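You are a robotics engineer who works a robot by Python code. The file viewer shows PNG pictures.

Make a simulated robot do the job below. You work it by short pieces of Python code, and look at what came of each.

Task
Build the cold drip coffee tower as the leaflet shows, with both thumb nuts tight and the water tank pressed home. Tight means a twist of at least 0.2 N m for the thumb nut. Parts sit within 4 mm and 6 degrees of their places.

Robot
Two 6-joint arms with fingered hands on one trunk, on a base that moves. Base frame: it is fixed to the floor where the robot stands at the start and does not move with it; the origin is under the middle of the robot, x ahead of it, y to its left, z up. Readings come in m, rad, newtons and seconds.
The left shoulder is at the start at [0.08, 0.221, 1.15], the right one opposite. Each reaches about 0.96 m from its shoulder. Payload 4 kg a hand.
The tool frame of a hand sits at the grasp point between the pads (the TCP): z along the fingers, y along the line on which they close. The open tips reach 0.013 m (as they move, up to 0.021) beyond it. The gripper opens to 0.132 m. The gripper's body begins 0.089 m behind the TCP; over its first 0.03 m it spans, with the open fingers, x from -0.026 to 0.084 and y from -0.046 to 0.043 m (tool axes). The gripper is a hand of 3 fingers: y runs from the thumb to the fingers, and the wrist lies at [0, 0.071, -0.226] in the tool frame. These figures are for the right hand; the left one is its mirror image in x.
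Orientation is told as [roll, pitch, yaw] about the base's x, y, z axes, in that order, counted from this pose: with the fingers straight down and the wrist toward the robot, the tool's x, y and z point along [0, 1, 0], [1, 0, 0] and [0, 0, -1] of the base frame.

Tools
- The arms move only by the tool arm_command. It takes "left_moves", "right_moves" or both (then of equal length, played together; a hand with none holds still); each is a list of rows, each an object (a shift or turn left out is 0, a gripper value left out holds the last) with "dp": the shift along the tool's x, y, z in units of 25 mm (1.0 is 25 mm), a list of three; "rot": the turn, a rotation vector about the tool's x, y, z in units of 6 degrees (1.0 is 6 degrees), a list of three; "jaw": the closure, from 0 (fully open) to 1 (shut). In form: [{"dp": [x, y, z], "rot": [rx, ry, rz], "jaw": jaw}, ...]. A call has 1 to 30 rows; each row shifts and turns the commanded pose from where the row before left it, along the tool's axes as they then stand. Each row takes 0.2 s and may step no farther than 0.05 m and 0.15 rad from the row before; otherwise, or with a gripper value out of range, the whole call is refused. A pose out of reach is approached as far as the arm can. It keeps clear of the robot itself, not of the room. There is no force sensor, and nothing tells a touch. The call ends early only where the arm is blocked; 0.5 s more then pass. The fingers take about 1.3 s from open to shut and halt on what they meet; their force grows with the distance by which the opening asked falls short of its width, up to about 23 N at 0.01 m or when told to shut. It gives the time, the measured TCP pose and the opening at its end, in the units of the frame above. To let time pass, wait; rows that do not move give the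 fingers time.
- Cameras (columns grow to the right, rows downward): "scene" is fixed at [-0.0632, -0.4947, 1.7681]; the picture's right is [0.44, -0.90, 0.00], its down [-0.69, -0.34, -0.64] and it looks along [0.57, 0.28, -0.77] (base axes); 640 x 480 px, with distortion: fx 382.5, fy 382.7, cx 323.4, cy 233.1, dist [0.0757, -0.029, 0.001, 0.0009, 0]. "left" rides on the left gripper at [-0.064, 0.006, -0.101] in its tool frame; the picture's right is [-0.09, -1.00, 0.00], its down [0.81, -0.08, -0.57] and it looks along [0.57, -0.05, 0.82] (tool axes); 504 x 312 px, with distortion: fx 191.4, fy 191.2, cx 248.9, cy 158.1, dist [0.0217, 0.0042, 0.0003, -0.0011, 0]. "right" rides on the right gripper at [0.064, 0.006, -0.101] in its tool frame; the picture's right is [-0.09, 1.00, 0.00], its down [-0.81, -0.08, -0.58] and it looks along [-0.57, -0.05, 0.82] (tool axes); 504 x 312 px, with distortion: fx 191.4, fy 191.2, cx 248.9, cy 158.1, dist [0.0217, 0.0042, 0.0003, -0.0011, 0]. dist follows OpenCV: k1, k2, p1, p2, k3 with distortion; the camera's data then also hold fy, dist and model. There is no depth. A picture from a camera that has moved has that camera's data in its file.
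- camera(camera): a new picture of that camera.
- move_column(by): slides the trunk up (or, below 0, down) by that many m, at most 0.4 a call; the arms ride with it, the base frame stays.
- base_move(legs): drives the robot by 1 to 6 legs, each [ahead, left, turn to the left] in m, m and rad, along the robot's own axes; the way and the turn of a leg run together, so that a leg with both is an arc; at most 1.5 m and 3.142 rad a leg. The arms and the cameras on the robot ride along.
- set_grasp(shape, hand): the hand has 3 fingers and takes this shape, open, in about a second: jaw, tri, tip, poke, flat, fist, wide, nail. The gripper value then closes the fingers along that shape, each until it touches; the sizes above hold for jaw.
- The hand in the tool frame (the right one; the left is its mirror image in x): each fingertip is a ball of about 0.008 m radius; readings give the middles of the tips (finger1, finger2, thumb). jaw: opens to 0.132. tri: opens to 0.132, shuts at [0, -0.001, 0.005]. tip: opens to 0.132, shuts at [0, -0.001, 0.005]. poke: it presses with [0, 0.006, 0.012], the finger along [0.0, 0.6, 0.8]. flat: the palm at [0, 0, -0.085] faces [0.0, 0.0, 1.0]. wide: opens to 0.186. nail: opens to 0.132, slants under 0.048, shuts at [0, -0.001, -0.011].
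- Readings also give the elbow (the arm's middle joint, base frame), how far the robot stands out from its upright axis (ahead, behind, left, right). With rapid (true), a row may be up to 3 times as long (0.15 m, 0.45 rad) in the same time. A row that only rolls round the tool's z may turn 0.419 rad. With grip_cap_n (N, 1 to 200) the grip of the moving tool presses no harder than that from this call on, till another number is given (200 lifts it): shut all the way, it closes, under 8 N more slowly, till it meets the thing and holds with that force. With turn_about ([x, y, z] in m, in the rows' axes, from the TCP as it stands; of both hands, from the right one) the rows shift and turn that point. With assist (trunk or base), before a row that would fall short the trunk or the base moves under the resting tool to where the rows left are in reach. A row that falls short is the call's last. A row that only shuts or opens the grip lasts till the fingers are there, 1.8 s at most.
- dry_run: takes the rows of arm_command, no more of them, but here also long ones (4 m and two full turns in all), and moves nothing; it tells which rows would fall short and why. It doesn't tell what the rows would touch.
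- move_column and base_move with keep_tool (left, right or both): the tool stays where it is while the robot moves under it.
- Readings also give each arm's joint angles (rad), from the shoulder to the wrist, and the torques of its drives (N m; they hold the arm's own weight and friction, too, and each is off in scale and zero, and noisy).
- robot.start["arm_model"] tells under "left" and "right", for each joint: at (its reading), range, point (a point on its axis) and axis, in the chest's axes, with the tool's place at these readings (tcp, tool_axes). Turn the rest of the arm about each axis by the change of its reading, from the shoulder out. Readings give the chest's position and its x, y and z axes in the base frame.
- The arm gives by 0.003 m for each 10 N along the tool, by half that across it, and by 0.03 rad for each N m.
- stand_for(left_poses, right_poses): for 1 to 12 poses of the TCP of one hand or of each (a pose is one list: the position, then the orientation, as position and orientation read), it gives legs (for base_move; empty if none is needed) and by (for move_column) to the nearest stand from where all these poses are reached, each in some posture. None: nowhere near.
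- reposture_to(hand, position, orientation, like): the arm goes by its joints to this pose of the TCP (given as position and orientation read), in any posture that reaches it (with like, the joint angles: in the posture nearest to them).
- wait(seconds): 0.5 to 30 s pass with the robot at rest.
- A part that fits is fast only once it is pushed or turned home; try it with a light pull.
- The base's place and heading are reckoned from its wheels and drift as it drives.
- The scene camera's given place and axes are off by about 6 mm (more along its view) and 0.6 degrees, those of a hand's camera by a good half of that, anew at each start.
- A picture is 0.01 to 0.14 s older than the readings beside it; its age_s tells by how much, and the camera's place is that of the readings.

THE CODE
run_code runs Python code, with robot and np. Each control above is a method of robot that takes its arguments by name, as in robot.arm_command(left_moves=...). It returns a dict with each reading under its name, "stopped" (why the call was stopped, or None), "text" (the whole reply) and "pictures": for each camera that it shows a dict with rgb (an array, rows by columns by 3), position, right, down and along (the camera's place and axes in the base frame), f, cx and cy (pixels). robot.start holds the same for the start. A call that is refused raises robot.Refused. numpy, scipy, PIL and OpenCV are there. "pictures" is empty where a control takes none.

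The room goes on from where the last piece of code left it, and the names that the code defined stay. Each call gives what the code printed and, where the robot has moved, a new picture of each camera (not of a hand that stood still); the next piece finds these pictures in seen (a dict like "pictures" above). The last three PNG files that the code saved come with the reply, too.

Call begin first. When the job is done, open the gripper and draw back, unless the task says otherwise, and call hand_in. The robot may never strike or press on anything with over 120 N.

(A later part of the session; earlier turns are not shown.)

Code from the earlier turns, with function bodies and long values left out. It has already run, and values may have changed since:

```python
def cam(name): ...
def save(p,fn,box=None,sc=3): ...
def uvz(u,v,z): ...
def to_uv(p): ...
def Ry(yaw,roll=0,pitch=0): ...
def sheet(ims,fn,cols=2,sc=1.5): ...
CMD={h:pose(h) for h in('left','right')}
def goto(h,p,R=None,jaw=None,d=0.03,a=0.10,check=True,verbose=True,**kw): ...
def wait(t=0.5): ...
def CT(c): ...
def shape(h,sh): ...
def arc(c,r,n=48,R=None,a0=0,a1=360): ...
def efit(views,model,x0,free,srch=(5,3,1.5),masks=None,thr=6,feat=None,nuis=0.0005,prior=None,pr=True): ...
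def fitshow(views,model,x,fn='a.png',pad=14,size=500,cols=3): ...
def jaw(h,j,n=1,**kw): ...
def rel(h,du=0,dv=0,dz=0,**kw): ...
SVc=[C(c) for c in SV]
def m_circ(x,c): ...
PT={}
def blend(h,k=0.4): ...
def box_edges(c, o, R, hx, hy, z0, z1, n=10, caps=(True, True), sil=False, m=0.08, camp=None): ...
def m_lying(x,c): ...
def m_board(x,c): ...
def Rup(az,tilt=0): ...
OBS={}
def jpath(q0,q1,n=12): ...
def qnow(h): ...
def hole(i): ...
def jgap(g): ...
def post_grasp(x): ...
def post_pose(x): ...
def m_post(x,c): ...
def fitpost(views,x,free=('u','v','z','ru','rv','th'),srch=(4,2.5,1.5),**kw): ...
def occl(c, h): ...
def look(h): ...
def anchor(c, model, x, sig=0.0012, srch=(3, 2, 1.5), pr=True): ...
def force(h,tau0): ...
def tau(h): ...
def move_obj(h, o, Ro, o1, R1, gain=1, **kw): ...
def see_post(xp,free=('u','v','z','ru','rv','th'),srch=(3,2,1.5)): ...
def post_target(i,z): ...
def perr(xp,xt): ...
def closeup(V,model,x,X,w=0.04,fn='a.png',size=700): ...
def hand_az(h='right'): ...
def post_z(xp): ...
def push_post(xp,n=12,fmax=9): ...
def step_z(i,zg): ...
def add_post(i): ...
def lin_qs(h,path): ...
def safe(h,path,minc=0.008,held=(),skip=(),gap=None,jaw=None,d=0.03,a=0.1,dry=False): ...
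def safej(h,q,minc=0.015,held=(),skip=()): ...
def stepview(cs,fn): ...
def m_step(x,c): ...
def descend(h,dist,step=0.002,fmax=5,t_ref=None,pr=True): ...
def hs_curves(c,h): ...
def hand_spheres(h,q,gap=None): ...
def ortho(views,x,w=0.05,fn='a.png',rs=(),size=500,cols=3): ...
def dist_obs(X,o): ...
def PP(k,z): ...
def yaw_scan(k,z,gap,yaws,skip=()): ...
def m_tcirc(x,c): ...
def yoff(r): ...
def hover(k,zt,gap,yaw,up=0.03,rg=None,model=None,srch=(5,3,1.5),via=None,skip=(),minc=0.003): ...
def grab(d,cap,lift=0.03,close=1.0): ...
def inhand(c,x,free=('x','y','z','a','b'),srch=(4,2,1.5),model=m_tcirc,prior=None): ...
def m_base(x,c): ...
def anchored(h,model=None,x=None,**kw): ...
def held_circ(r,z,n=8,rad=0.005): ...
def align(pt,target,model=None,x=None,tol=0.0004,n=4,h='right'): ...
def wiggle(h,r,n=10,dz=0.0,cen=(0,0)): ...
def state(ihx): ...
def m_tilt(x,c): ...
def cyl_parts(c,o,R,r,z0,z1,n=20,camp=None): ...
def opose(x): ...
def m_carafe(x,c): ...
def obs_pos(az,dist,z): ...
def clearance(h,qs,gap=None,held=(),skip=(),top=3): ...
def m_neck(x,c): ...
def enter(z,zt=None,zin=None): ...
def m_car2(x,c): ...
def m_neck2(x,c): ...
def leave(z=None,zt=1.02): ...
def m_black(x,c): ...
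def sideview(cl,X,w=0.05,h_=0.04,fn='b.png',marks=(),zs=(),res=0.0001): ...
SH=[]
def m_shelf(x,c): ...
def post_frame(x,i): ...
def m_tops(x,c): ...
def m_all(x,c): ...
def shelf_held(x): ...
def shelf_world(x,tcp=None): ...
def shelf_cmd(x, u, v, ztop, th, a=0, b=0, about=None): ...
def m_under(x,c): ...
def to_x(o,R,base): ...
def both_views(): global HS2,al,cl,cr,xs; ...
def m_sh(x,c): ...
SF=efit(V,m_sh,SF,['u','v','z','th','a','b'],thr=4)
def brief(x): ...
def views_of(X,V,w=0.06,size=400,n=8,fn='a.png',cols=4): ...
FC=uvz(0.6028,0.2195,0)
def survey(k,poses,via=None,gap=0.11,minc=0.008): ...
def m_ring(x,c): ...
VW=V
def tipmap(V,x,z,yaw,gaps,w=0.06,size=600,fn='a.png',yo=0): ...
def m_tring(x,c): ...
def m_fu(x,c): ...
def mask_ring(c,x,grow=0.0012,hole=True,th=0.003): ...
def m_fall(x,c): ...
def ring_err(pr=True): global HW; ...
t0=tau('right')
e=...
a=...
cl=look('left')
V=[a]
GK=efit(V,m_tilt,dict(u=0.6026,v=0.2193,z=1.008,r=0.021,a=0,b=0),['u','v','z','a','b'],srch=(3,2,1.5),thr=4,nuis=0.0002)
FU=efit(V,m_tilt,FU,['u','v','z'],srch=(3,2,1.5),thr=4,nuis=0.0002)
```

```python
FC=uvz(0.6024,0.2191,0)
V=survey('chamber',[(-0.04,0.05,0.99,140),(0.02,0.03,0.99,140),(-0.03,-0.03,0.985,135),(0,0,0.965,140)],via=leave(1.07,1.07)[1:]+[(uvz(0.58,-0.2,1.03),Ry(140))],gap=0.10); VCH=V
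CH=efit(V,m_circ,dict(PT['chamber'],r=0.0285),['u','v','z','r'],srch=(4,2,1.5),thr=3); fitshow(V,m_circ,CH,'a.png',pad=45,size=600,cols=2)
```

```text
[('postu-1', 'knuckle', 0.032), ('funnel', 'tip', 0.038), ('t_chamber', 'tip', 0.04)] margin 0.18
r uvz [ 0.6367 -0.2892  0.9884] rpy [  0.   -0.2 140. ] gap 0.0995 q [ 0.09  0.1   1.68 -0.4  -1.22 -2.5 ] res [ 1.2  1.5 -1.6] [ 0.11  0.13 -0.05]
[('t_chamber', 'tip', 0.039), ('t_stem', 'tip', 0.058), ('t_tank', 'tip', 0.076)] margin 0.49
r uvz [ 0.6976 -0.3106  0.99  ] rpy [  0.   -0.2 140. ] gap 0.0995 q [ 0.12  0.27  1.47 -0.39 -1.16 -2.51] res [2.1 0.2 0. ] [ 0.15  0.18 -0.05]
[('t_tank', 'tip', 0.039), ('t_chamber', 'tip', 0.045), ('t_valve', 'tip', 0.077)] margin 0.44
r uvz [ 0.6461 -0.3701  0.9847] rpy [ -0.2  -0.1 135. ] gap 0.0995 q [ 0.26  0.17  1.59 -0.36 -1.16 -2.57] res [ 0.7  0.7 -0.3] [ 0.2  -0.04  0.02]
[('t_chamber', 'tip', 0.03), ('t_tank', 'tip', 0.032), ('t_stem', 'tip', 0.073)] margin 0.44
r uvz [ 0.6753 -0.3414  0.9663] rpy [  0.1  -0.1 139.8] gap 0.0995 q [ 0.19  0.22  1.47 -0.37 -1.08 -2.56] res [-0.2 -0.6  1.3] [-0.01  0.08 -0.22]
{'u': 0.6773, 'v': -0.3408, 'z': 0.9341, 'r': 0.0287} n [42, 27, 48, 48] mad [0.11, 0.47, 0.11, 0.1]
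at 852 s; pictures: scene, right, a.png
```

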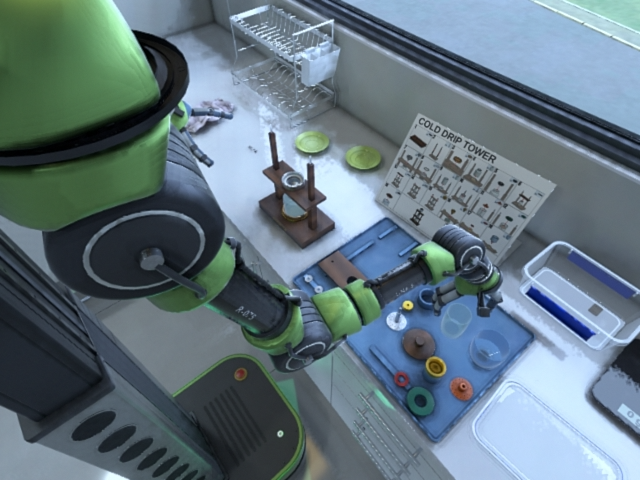

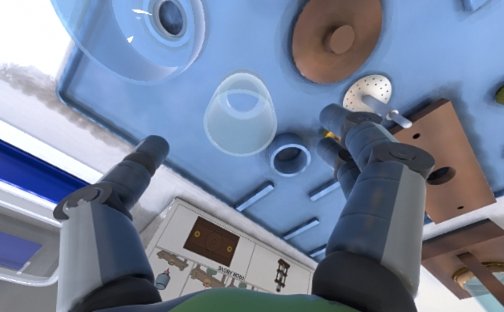

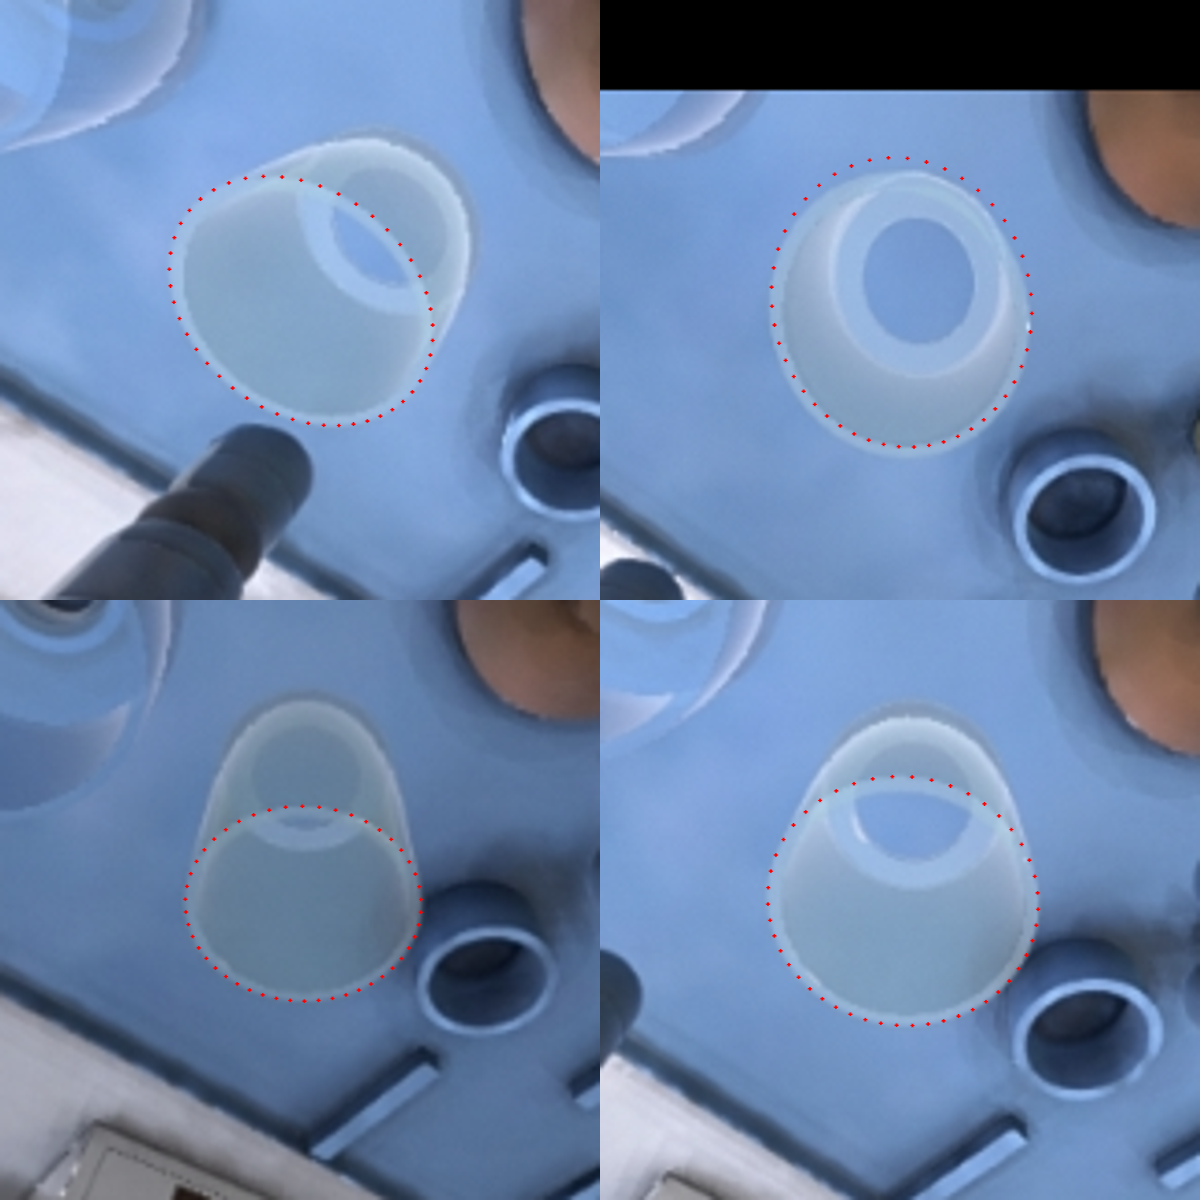

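```python
CH.pop('_off'); CH=efit(VCH,m_circ,CH,['u','v','z','r'],srch=(1.5,1.5),thr=3); print(CH.pop('_off').round(4))
def m_ch(x,c):
    o,R=opose(x); P=cyl_parts(c,o,R,x['r'],-x['H'],0,24)
    return [arc(o,x['r'],48,R),arc(o,x['ri'],40,R),P['s1'],P['s2'],arc(o+R@[0,0,-x['H']+0.0015],x['rh'],32,R)]
CH.update(ri=0.0257,H=0.081,rh=0.0175,a=0,b=0)
CH=efit(VCH,m_ch,CH,['u','v','z','r','ri','H','rh'],srch=(2,1.5,1.5),thr=3); fitshow(VCH,m_ch,CH,'a.png',pad=20,size=600,cols=2)
```

```text
{'u': 0.679, 'v': -0.34, 'z': 0.9316, 'r': 0.0292} n [42, 48, 48, 48] mad [0.1, 0.07, 0.1, 0.1]
[[ 0.0002 -0.0002 -0.0001]
 [ 0.0003  0.0001  0.0001]
 [-0.0001  0.0001 -0.    ]
 [-0.0004 -0.0001  0.    ]]
{'u': 0.679, 'v': -0.34, 'z': 0.9316, 'r': 0.0292, 'ri': 0.0264, 'H': 0.0796, 'rh': 0.018} n [133, 142, 144, 144] mad [0.13, 0.13, 0.13, 0.13]
at 852 s; pictures: a.png
```

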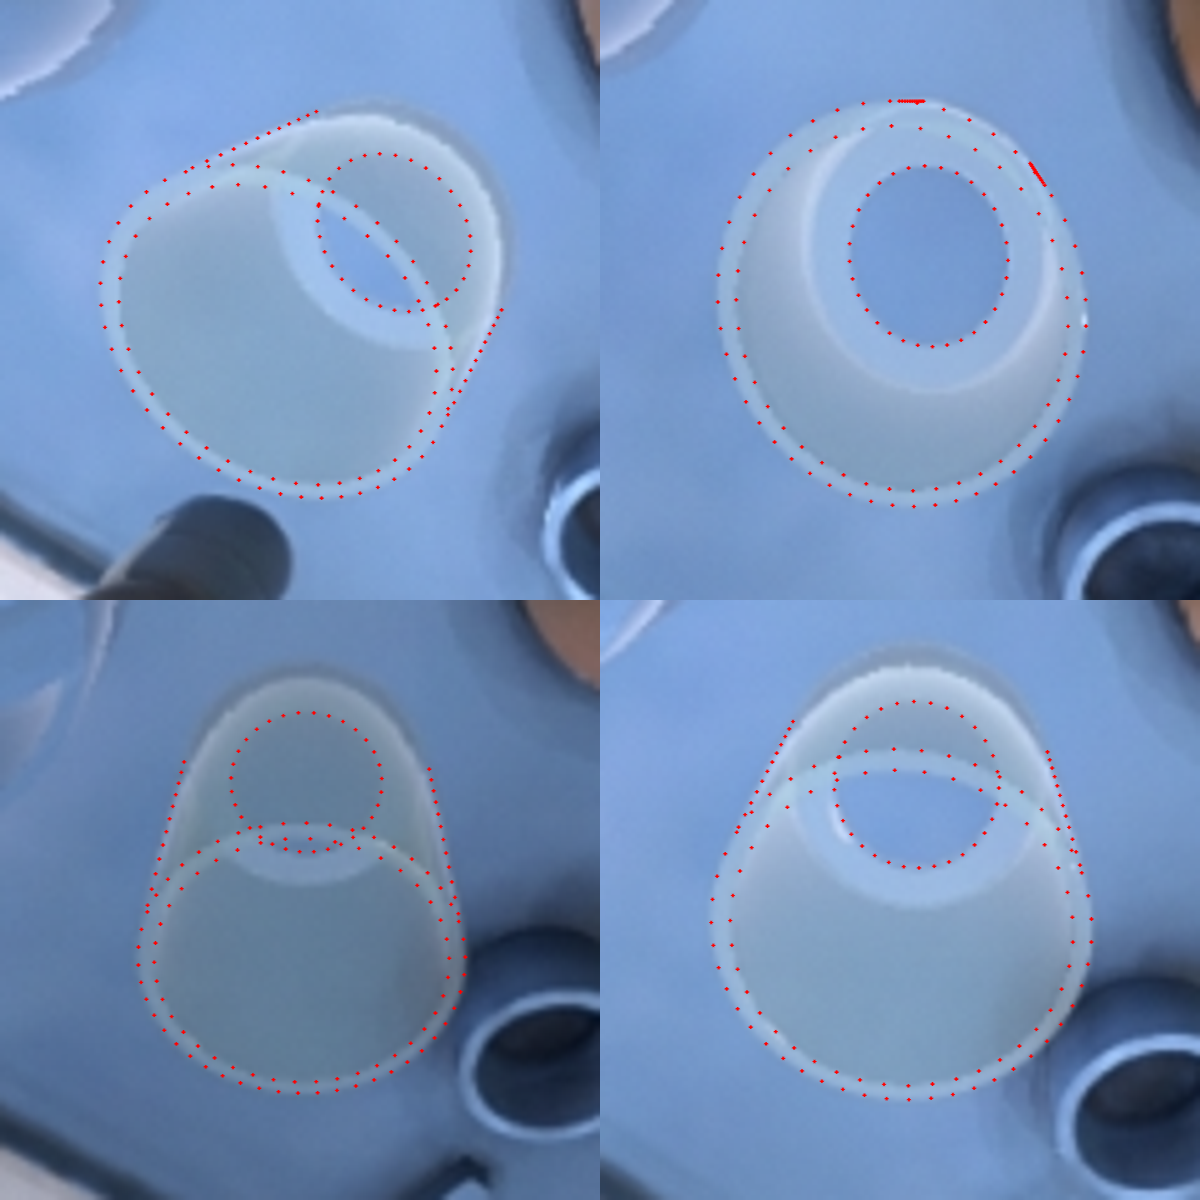

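```python
CH.pop('_off',None); PT['chamber'].update(u=CH['u'],v=CH['v'],z=CH['z'],r=0.029); OBS['t_chamber']=('cyl',PP('chamber',0),0.029,0.85,0.932)
R=Ry(140); zt=0.9186
p=PP('chamber',zt+0.03)-R[:,1]*yoff(0.029)
safe('right',[(p,R)],jaw=jgap(0.076),gap=0.076,minc=0.003,skip=('t_chamber',),d=0.015); jaw('right',jgap(0.076),1); wait(0.6)
c=look('right'); x2=efit([c],m_ch,CH,['u','v'],srch=(2.5,1.5,1.5),thr=3); fitshow([c],m_ch,x2,'a.png',size=600)
d=uvz(x2['u'],x2['v'],zt)-R[:,1]*yoff(0.029)-c['tcp'][0]; print(to_uv(d)*1e3)
if np.linalg.norm(d[:2])<0.003:
    cs=grab(d,10,lift=0.03)
    HCH=dict(x=0,y=0.001,z=-0.013,a=0,b=0,**{k:CH[k] for k in('r','ri','H','rh')})
    for c in cs: ct=CT(c); HCH=efit([ct],m_ch,HCH,['x','y','z','a','b'],srch=(2.5,1.5,1.5),thr=3)
    fitshow([ct],m_ch,HCH,'c.png',size=700)
```

```text
[('t_tank', 'tip', 0.034), ('holderF', 'tip', 0.063), ('t_knob', 'tip', 0.072)] margin 0.47
r uvz [ 0.6793 -0.338   0.9489] rpy [  0.1   0.  140.4] gap 0.0752 q [ 0.19  0.23  1.4  -0.37 -1.03 -2.54] res [-0.4  2.7  0.3] [-0.04  0.04  0.35]
gap 0.0755 [[0.012, 0.0464, 0.0055], [-0.0123, 0.0463, 0.0053], [-0.0004, -0.0465, 0.0045]]
{'u': 0.6787, 'v': -0.3389} n [143] mad [0.24]
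[  0.6233  -0.0273 -30.8414]
r uvz [ 0.6793 -0.3418  0.9178] rpy [  0.1   0.  140.4] gap 0.0757 q [ 0.19  0.24  1.3  -0.39 -0.95 -2.5 ] res [-0.9 -2.1 -0.1] [-0.03  0.02  0.21]
gap 0.0519 [[0.0124, 0.0343, 0.0049], [-0.0118, 0.0326, 0.0048], [-0.0005, -0.0344, 0.003]]
r uvz [ 0.6789 -0.3404  0.949 ] rpy [  0.1   0.  140.4] gap 0.0518 q [ 0.19  0.23  1.4  -0.37 -1.03 -2.54] res [-1.3 -0.8  1.1] [-0.03  0.02  0.21]
[[0.0124, 0.0343, 0.0049], [-0.0118, 0.0326, 0.0048], [-0.0005, -0.0344, 0.003]]
{'x': -0.0007, 'y': 0.001, 'z': -0.0145, 'a': 0.0017, 'b': -0.0005} n [138] mad [0.13]
{'x': -0.0006, 'y': 0.0019, 'z': -0.0153, 'a': 0.0147, 'b': -0.0013} n [99] mad [0.12]
{'x': -0.0002, 'y': 0.002, 'z': -0.0153, 'a': 0.0177, 'b': -0.0131} n [105] mad [0.12]
at 861 s; pictures: scene, right, a.png, b.png, c.png
```

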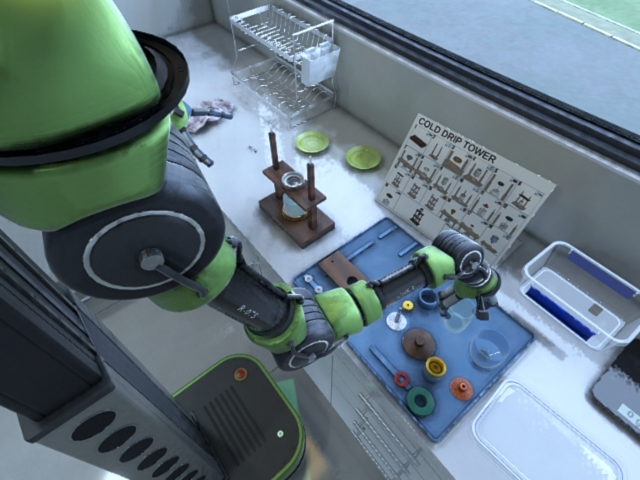

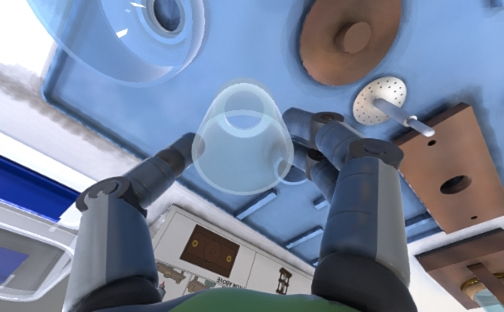

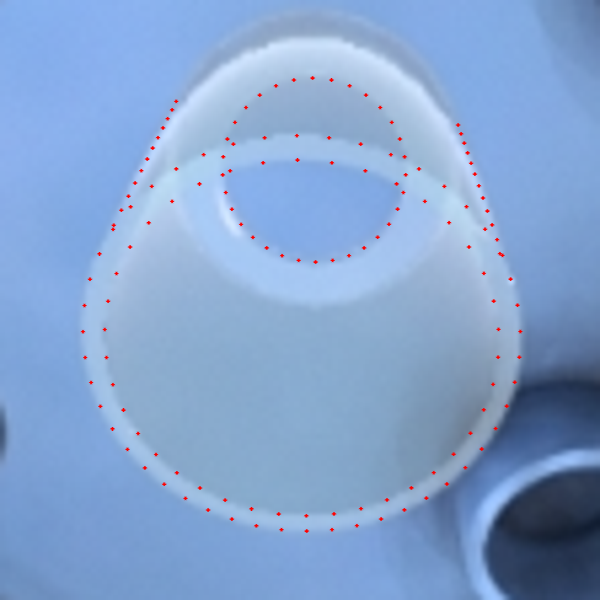

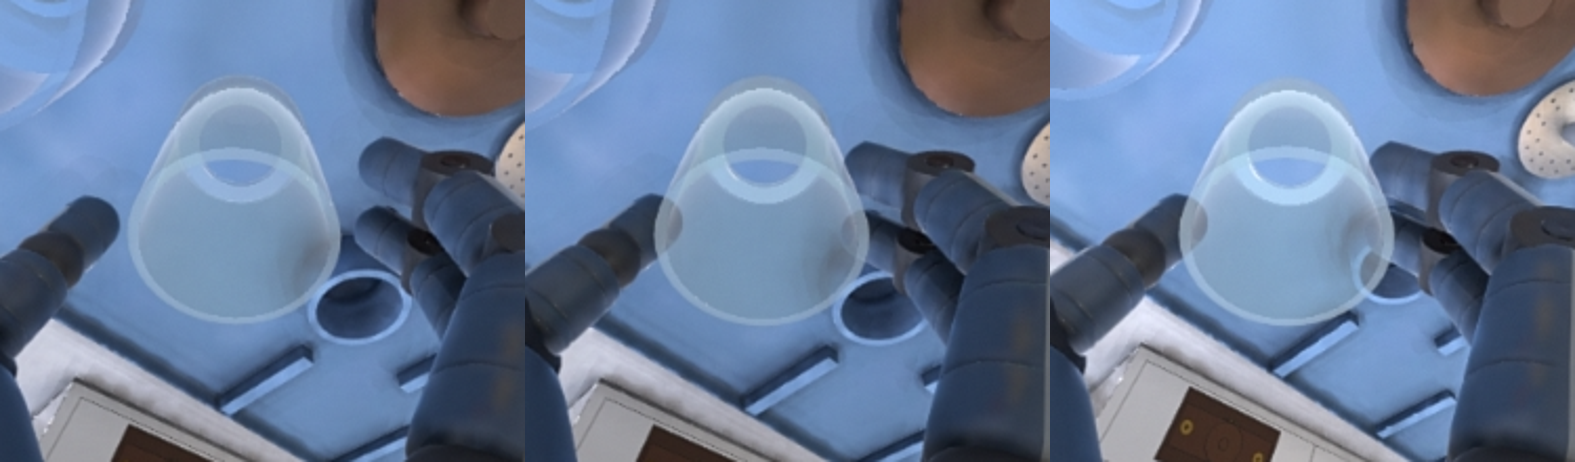

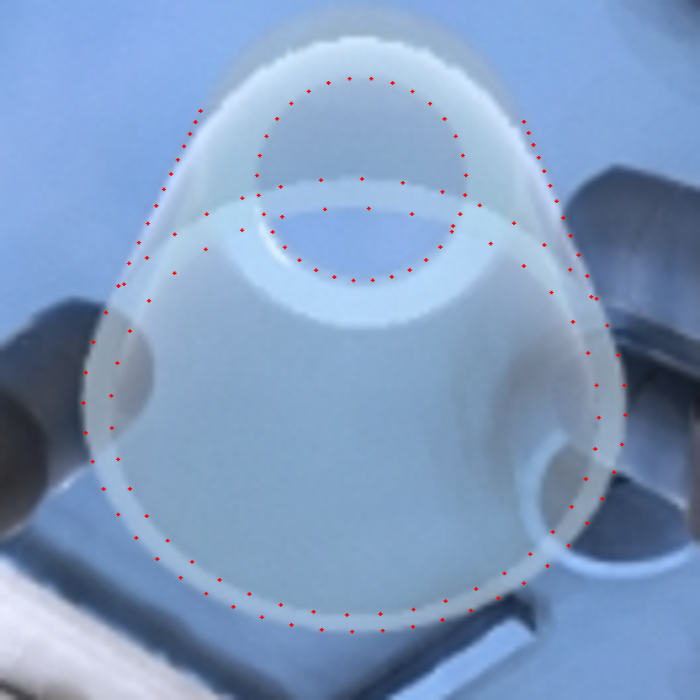

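```python
del OBS['t_chamber']; heldC=[((0,0,z),0.029) for z in(0.0,0.034)]+held_circ(0.025,0.059,rad=0.004)
p0=CMD['right'][0]
safe('right',[(p0+[0,0,0.09],Ry(140)),(uvz(0.56,-0.1,1.095),Ry(145))]+enter(1.095,1.095)[:-1]+[(FC+[0,0,1.095],Ry(150))],held=heldC,d=0.025)
wait(0.6); c=look('right'); HCH=efit([CT(c)],m_ch,HCH,['x','y','z','a','b'],srch=(2,1.5,1.5),thr=3); fitshow([CT(c)],m_ch,HCH,'c.png',size=700,pad=30)
cl=look('left'); sideview(cl,FC+[0,0,1.06],0.06,0.07,'b.png',marks=(0,0.029),zs=(1.016,),res=0.00015);
```

```text
[('funnel', 'held', 0.016), ('t_tank', 'held', 0.028), ('shelf', 'held', 0.031)] margin 0.13
r uvz [0.6042 0.2172 1.094 ] rpy [  0.1   0.2 150. ] gap 0.0513 q [-0.88  0.64  1.19 -0.7  -1.67 -1.86] res [ 1.8 -1.9 -1. ] [-0.19 -0.09 -0.02]
{'x': -0.0005, 'y': 0.0011, 'z': -0.0148, 'a': 0.0001, 'b': -0.0096} n [104] mad [0.13]
picture right = [-0.8206 -0.5714  0.    ]
at 869 s; pictures: scene, right, c.png, b.png
```

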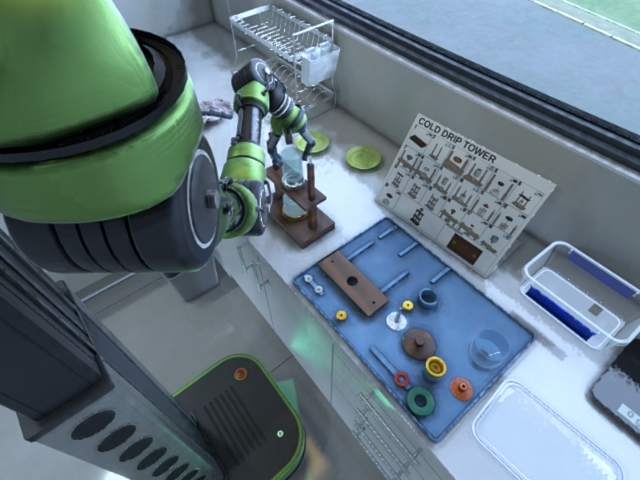

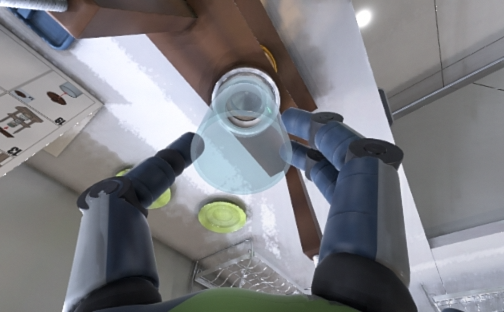

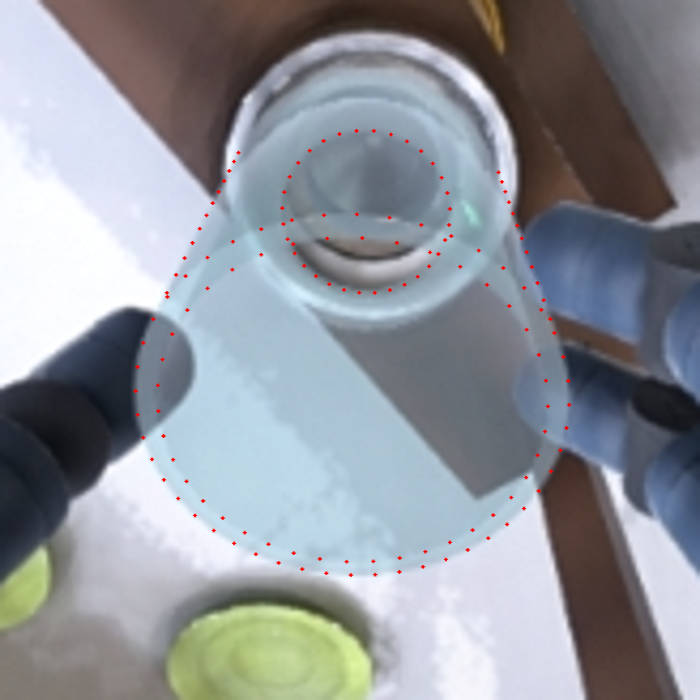

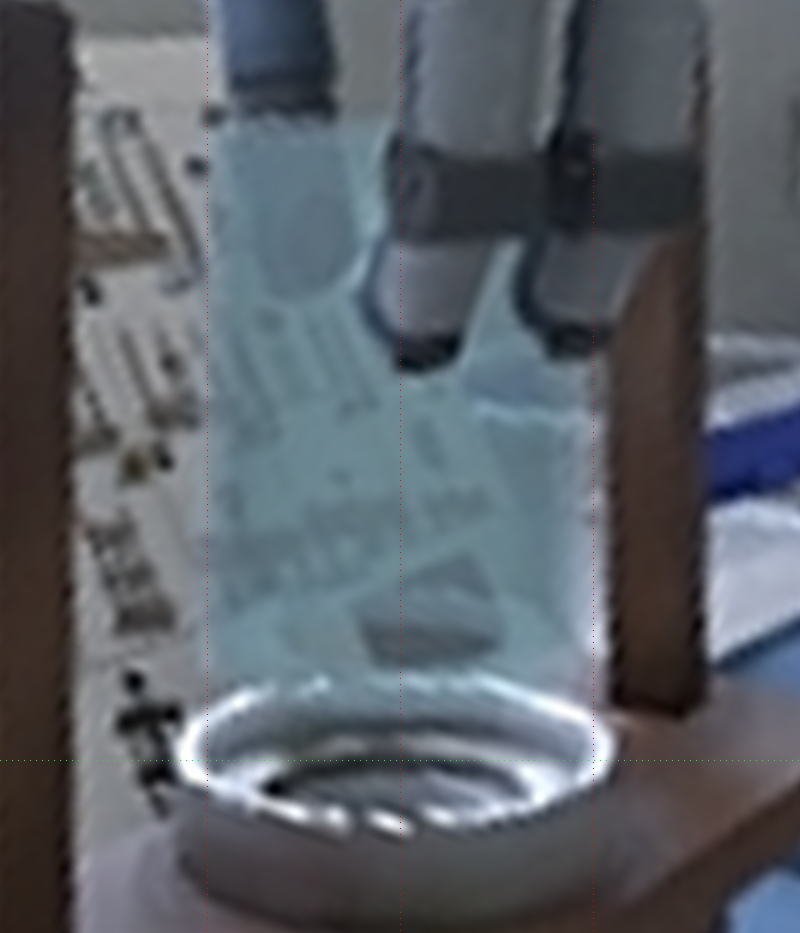

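```python
def ch_err(pr=True):
    global HCH
    c=look('right'); HCH=efit([CT(c)],m_ch,HCH,['x','y','z','a','b'],srch=(1.5,1.5),thr=3,pr=pr)
    a=anchor(c,m_sh,SF,pr=False); x=efit([a],m_circ,dict(u=0.6024,v=0.2191,z=1.0165,r=0.033),['u','v'],srch=(2,1.5),thr=4,pr=pr)
    p,R=c['tcp']; p=p+a['position']-c['position']; o,Ro=opose(HCH); foot=p+R@(o+Ro@[0,0,-0.078]); e=uvz(x['u'],x['v'],x['z'])-foot; print('err',to_uv(e).round(5)*1e3,'axis',to_uv((R@Ro)[:,2]).round(3)); return e
e=ch_err(); goto('right',CMD['right'][0]+[e[0],e[1],e[2]+0.004],d=0.005,verbose=False); wait(0.6); e=ch_err()
for i in range(3):
    if np.linalg.norm(e[:2])<0.0004: break
    goto('right',CMD['right'][0]+[0.6*e[0],0.6*e[1],0],verbose=False); wait(0.6); e=ch_err(False)
t0=tau('right'); im1=sideview(look('left'),FC+[0,0,1.03],0.05,0.04,None,marks=(0,0.029),zs=(1.016,),res=0.00015)
ok=descend('right',0.018,0.002,2.0,t0); e=ch_err()
im2=sideview(look('left'),FC+[0,0,1.03],0.05,0.04,None,marks=(0,0.029),zs=(1.016,),res=0.00015); sheet([im1,im2],'b.png',2,1)
```

```text
{'x': -0.0005, 'y': 0.0011, 'z': -0.0148, 'a': -0.0001, 'b': -0.0094} n [104] mad [0.13]
{'u': 0.602, 'v': 0.2184} n [41] mad [0.2]
err [ -1.2    0.01 -15.11] axis [-0.007 -0.005  1.   ]
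{'x': -0.0005, 'y': 0.0011, 'z': -0.0148, 'a': 0.0017, 'b': -0.0103} n [101] mad [0.13]
{'u': 0.6025, 'v': 0.2193} n [39] mad [0.11]
err [ 1.02 -0.36 -2.1 ] axis [-0.008 -0.004  1.   ]
err [ 0.59 -0.6  -3.19] axis [-0.009 -0.006  1.   ]
err [ 0.13 -0.55 -3.52] axis [-0.008 -0.005  1.   ]
err [ 0.21 -0.24 -3.31] axis [-0.009 -0.005  1.   ]
picture right = [-0.8206 -0.5716  0.    ]
down 2.0 z 1.0803 F [ 0.8  0.2 -1. ] res [-1.3  0.5 -1.2]
down 4.0 z 1.0784 F [ 0.1  0.2 -0.1] res [-1.2 -0.2 -1.1]
down 6.0 z 1.0764 F [-0.3 -0.2  0.8] res [ 0.6 -0.9 -1.1]
down 8.0 z 1.0743 F [ 0.1 -0.8 -0.1] res [ 0.   0.1 -1.2]
down 10.0 z 1.0736 F [-0.2  0.4 -1.7] res [-1.2  1.2  0.1]
down 12.0 z 1.0736 F [ 0.4 -0.7 -4.5] res [-1.1  0.8  2.1]
{'x': -0.0007, 'y': 0.0013, 'z': -0.0156, 'a': -0.0003, 'b': 0.0086} n [101] mad [0.17]
{'u': 0.6023, 'v': 0.2183} n [38] mad [0.25]
err [0.7  0.85 5.45] axis [0.003 0.009 1.   ]
picture right = [-0.8201 -0.5722  0.    ]
at 883 s; pictures: scene, right, b.png
```

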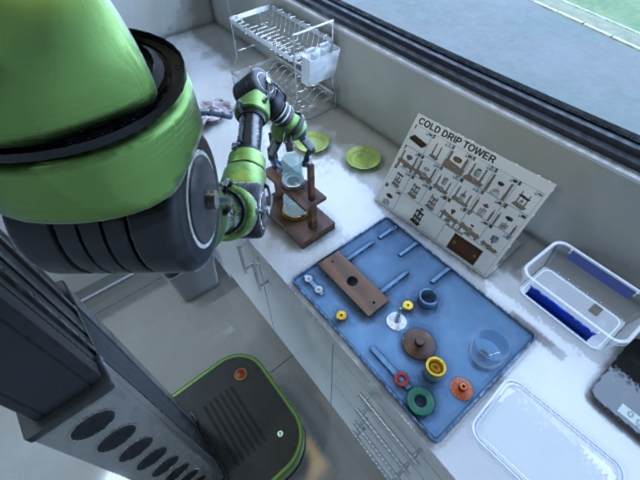

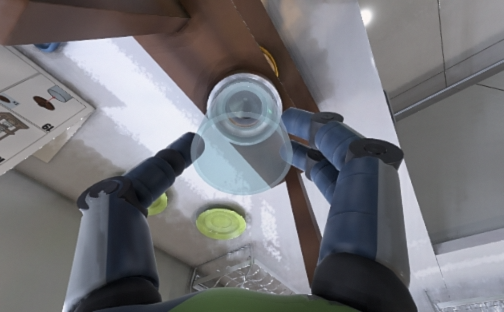

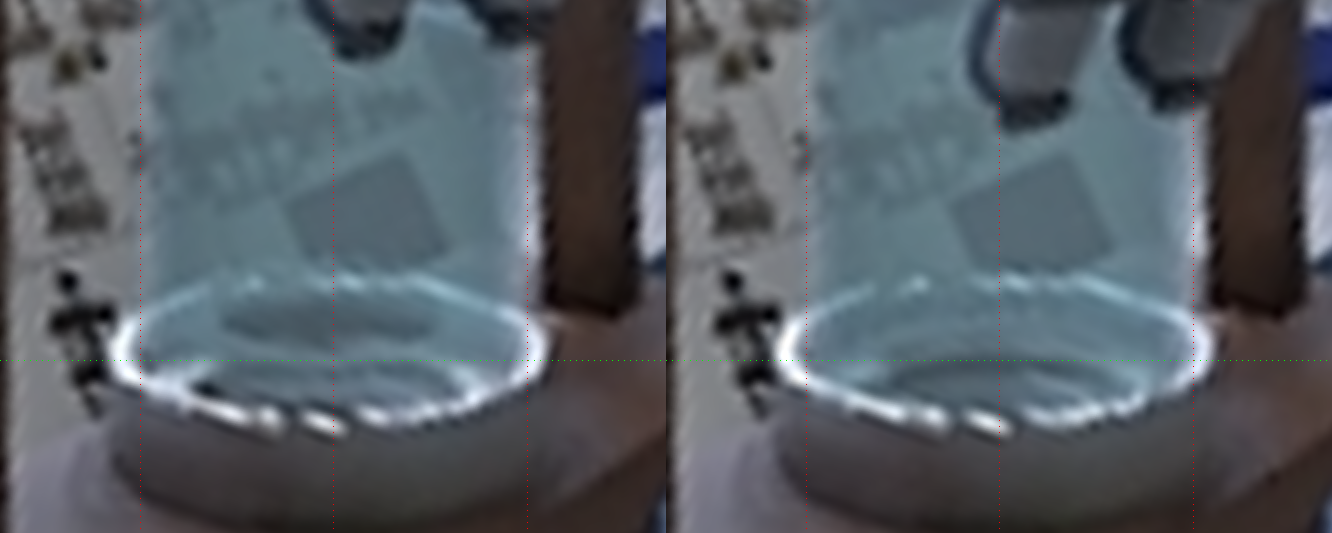

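```python
rel('right',0,0,0.001,verbose=False); jaw('right',jgap(0.085),2); blend('right',0.6); wait(0.5); V=[anchored('right',m_sh,SF)]
rel('right',0,0,0.04,d=0.01,verbose=False); wait(0.6); V.append(anchored('right',m_sh,SF))
rel('right',0.025,0.01,0.015,d=0.015,verbose=False); wait(0.6); V.append(anchored('right',m_sh,SF))
rel('right',-0.06,-0.01,0.0,d=0.015,verbose=False); wait(0.6); V.append(anchored('right',m_sh,SF))
CI=efit(V,m_ch,dict(CH,u=0.6024,v=0.2191,z=1.0885),['u','v','z','a','b'],srch=(2,1.5,1.5),thr=3,nuis=0.0003); fitshow(V,m_ch,CI,'a.png',size=600,cols=2); VCI=V
sideview(look('left'),FC+[0,0,1.05],0.06,0.06,'b.png',marks=(0,0.029),zs=(1.016,1.0885),res=0.00015);
```

```text
gap 0.0836 [[0.0116, 0.0502, 0.0057], [-0.0116, 0.0502, 0.0048], [0.0004, -0.051, 0.0037]]
anchor right [ 0.3  0.2 -0.5]
anchor right [-0.1  0.8 -0.8]
anchor right [ 0.1  0.7 -0.3]
anchor right [-1.4  0.3 -0.3]
{'u': 0.6026, 'v': 0.2186, 'z': 1.0882, 'a': -0.005, 'b': 0.0042} n [137, 137, 133, 128] mad [0.15, 0.15, 0.19, 0.21]
picture right = [-0.8203 -0.5719  0.    ]
at 891 s; pictures: scene, right, a.png, b.png
```

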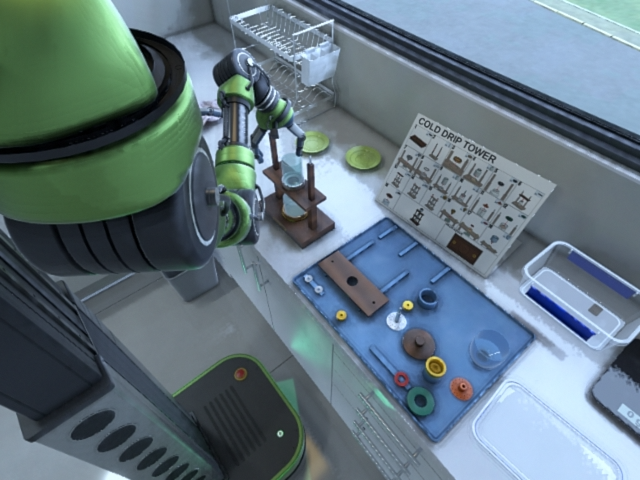

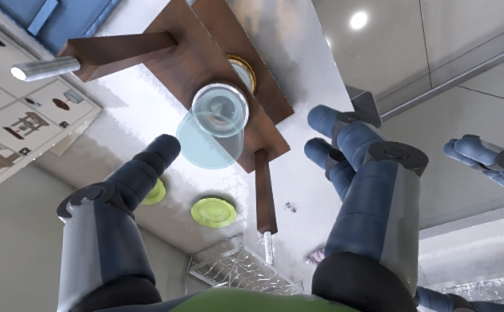

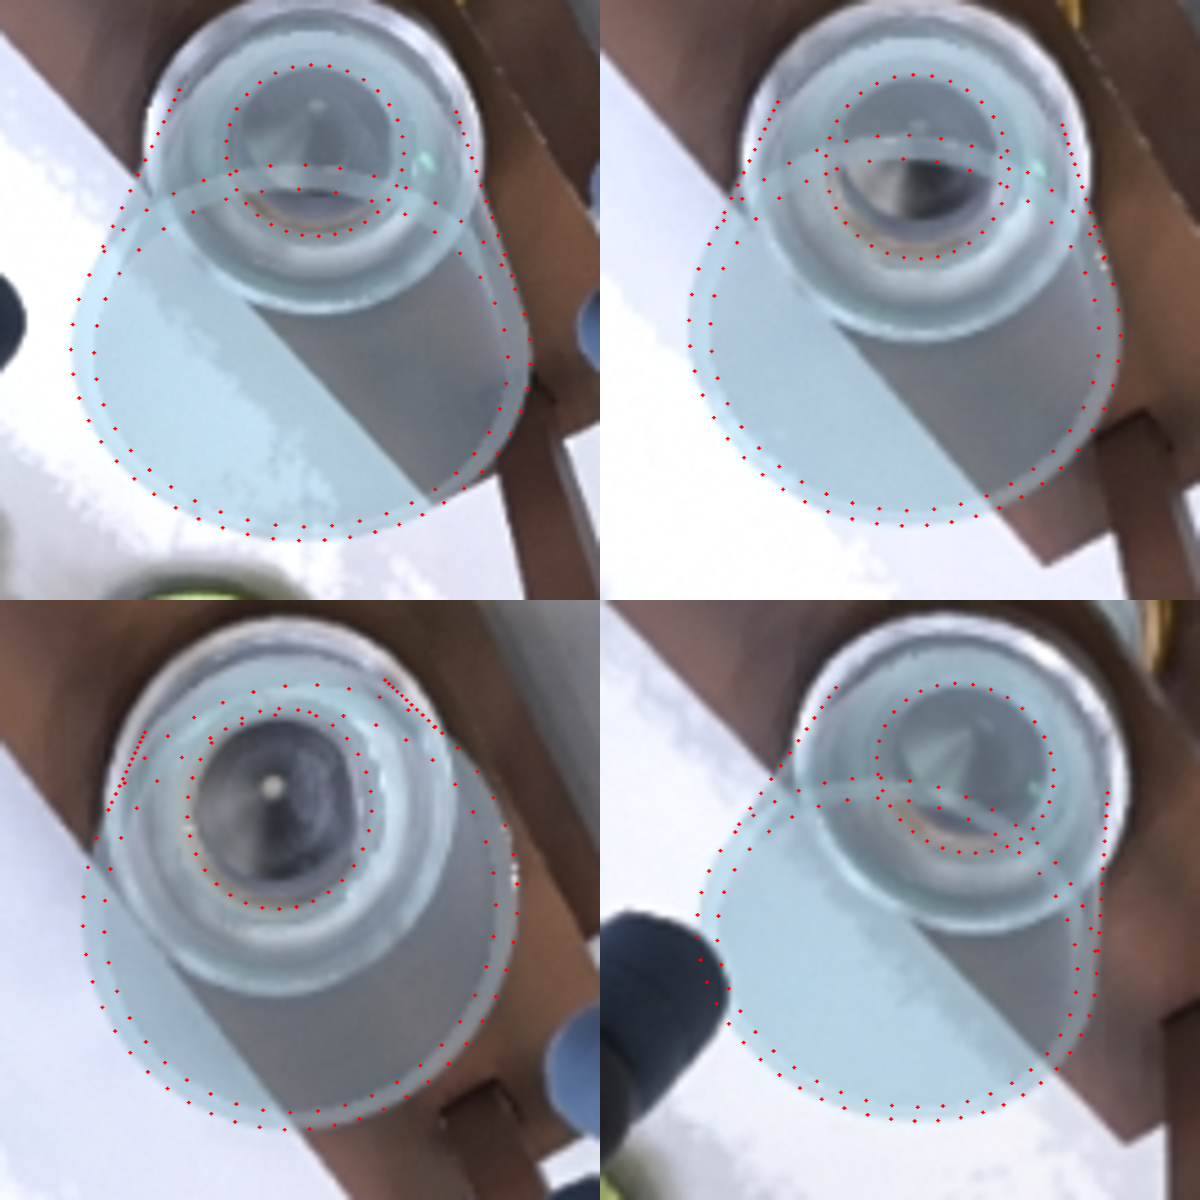

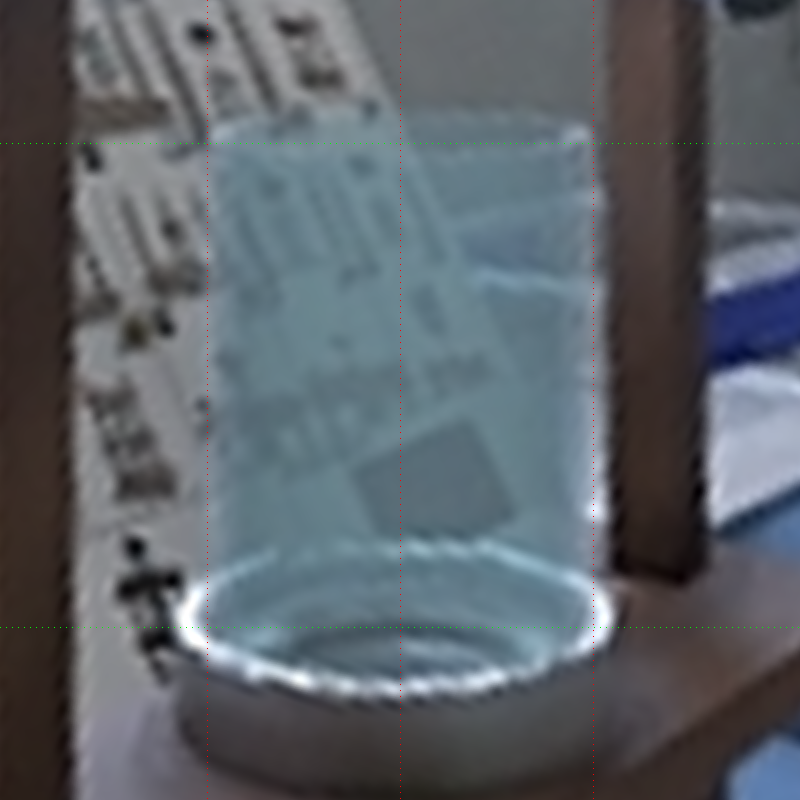

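```python
CI.pop('_off',None); CC=uvz(CI['u'],CI['v'],0); OBS['chamber']=('cyl',CC,0.029,1.01,1.0885)
V=survey('filt',[(-0.05,0.02,0.985,150),(0.0,-0.06,0.96,150),(0.04,-0.01,0.965,110),(0,0,0.96,150)],via=[(uvz(0.53,0.219,1.125),Ry(150)),(uvz(0.49,0.2,1.115),Ry(150)),(uvz(0.49,0.03,1.09),Ry(150))],gap=0.10); VFI=V
FT=efit(V,m_circ,dict(PT['filt']),['u','v','z','r'],srch=(4,2,1.5),thr=3); print(FT.pop('_off').round(4))
ims=[sideview(c,uvz(FT['u'],FT['v'],0.892),0.03,0.05,None,marks=(0.002,0.004),zs=(0.8566,0.905,0.925),res=0.00015) for c in V]; sheet(ims,'a.png',4,1)
```

```text
[('chamber', 'tip', 0.024), ('postu-1', 'dip', 0.034), ('t_stem', 'tip', 0.046)] margin 0.1
r uvz [ 0.5321 -0.2215  0.9858] rpy [ -0.1  -0.1 150. ] gap 0.0989 q [-0.07 -0.2   1.99 -0.4  -1.22 -2.52] res [-1.6 -2.5  0.8] [ 0.16  0.04 -0.02]
[('t_stem', 'tip', 0.045), ('t_tank', 'tip', 0.068), ('t_knob', 'tip', 0.079)] margin 0.28
r uvz [ 0.5829 -0.297   0.9597] rpy [ -0.1  -0.2 150. ] gap 0.0989 q [ 0.15 -0.06  1.78 -0.26 -1.08 -2.72] res [-0.8  2.  -0.3] [ 0.21  0.14 -0.02]
[('t_stem', 'tip', 0.027), ('t_tank', 'tip', 0.071), ('t_top', 'tip', 0.078)] margin 0.45
r uvz [ 0.6238 -0.2501  0.9631] rpy [ -0.2   0.2 110. ] gap 0.0989 q [-0.06  0.13  1.57 -0.67 -1.49 -1.88] res [ 0.2 -1.1 -1.9] [-0.16 -0.24 -0.01]
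[('t_stem', 'tip', 0.038), ('holderF', 'tip', 0.07), ('t_top', 'tip', 0.074)] margin 0.46
r uvz [ 0.5832 -0.2377  0.9594] rpy [  0.2  -0.2 150.1] gap 0.0989 q [-0.01 -0.07  1.79 -0.37 -1.13 -2.55] res [-0.5  1.4 -0.6] [-0.11  0.26  0.09]
{'u': 0.5842, 'v': -0.2403, 'z': 0.857, 'r': 0.025} n [48, 48, 48, 47] mad [0.11, 0.13, 0.09, 0.11]
[[-0.0003 -0.0003 -0.    ]
 [-0.0003  0.0004  0.0001]
 [ 0.0007 -0.0005  0.    ]
 [-0.0001  0.0004 -0.0001]]
picture right = [ 0.3012 -0.9536  0.    ]
picture right = [ 0.9254 -0.3789  0.    ]
picture right = [ 0.6466 -0.7628  0.    ]
picture right = [ 0.7341 -0.679   0.    ]
at 904 s; pictures: scene, right, a.png
```

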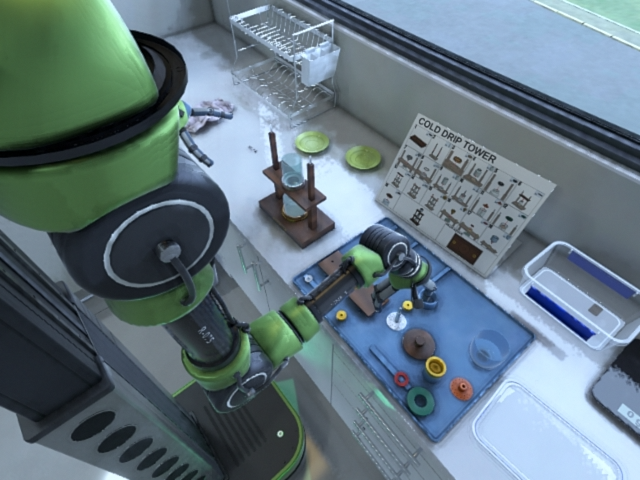

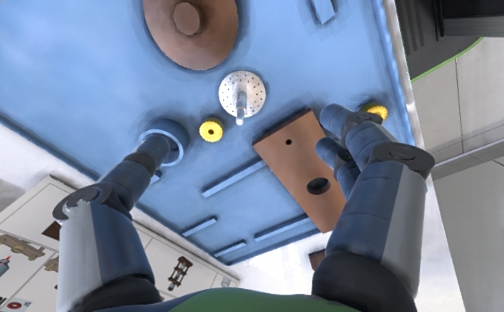

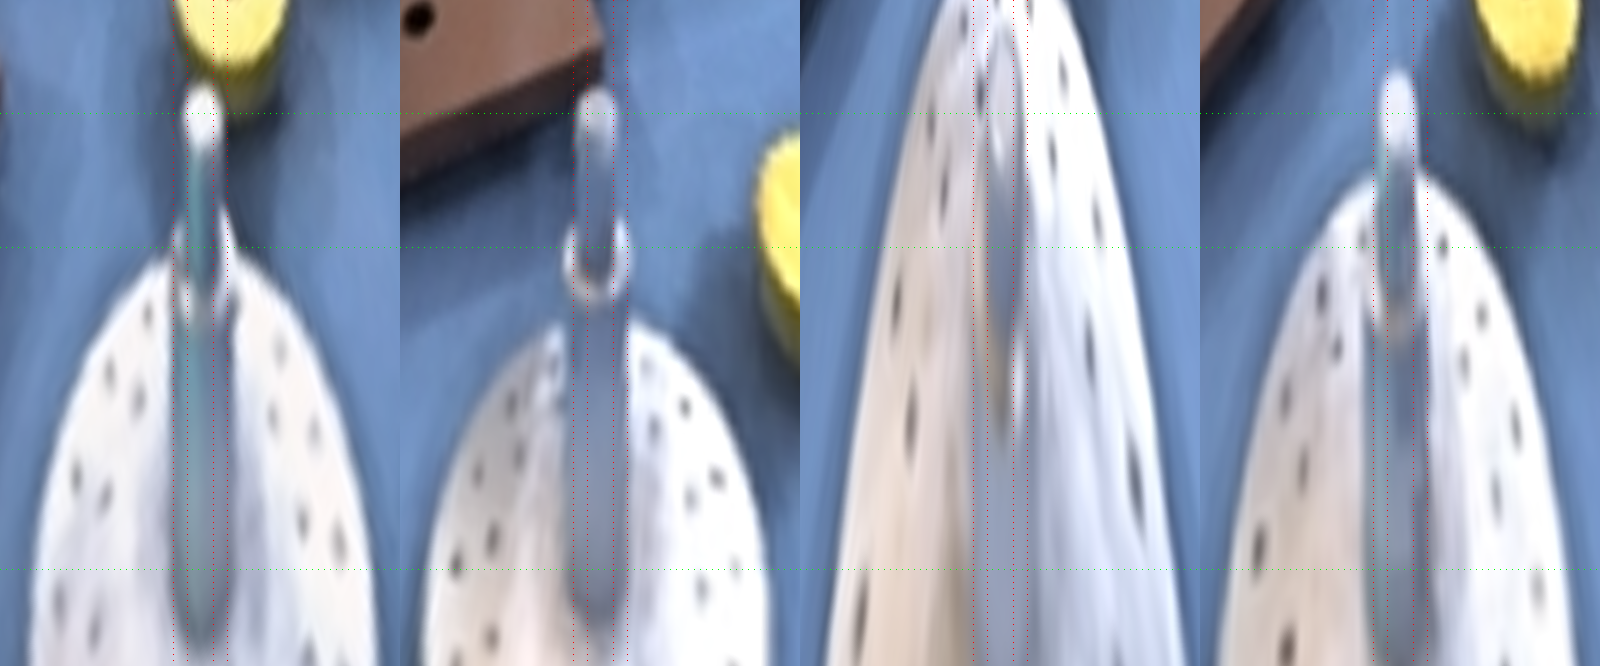

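```python
PT['filt'].update(u=FT['u'],v=FT['v'],z=FT['z'])
ims=[]
for sh in('tip','nail'):
    shape('right',sh)
    for j in(0.88,1.0):
        jaw('right',j,1,grip_cap_n=23); wait(0.5); ims.append(cam('right')['rgb'][60:260,140:380])
sheet(ims,'a.png',2,3)
```

```text
tip 0.1318 [[0.0122, 0.0742, 0.0052], [-0.0116, 0.073, 0.0045], [-0.0003, -0.0753, 0.0043]]
gap 0.0164 [[0.0123, 0.0155, 0.0059], [-0.0123, 0.0156, 0.0052], [-0.0003, -0.0164, 0.0029]]
gap 0.0002 [[0.0119, 0.0018, 0.0037], [-0.0114, 0.0018, 0.0035], [0.0005, -0.0019, 0.0006]]
nail 0.1309 [[0.0111, 0.0687, 0.0067], [-0.0122, 0.0686, 0.0062], [-0.0008, -0.0703, 0.0057]]
gap 0.0164 [[0.0119, 0.0168, -0.0114], [-0.0112, 0.0154, -0.0111], [0.0002, -0.0165, -0.0121]]
gap 0.0 [[0.0122, 0.0031, -0.0128], [-0.0125, 0.0025, -0.0126], [-0.0003, -0.0007, -0.0152]]
at 916 s; pictures: scene, right, a.png
```

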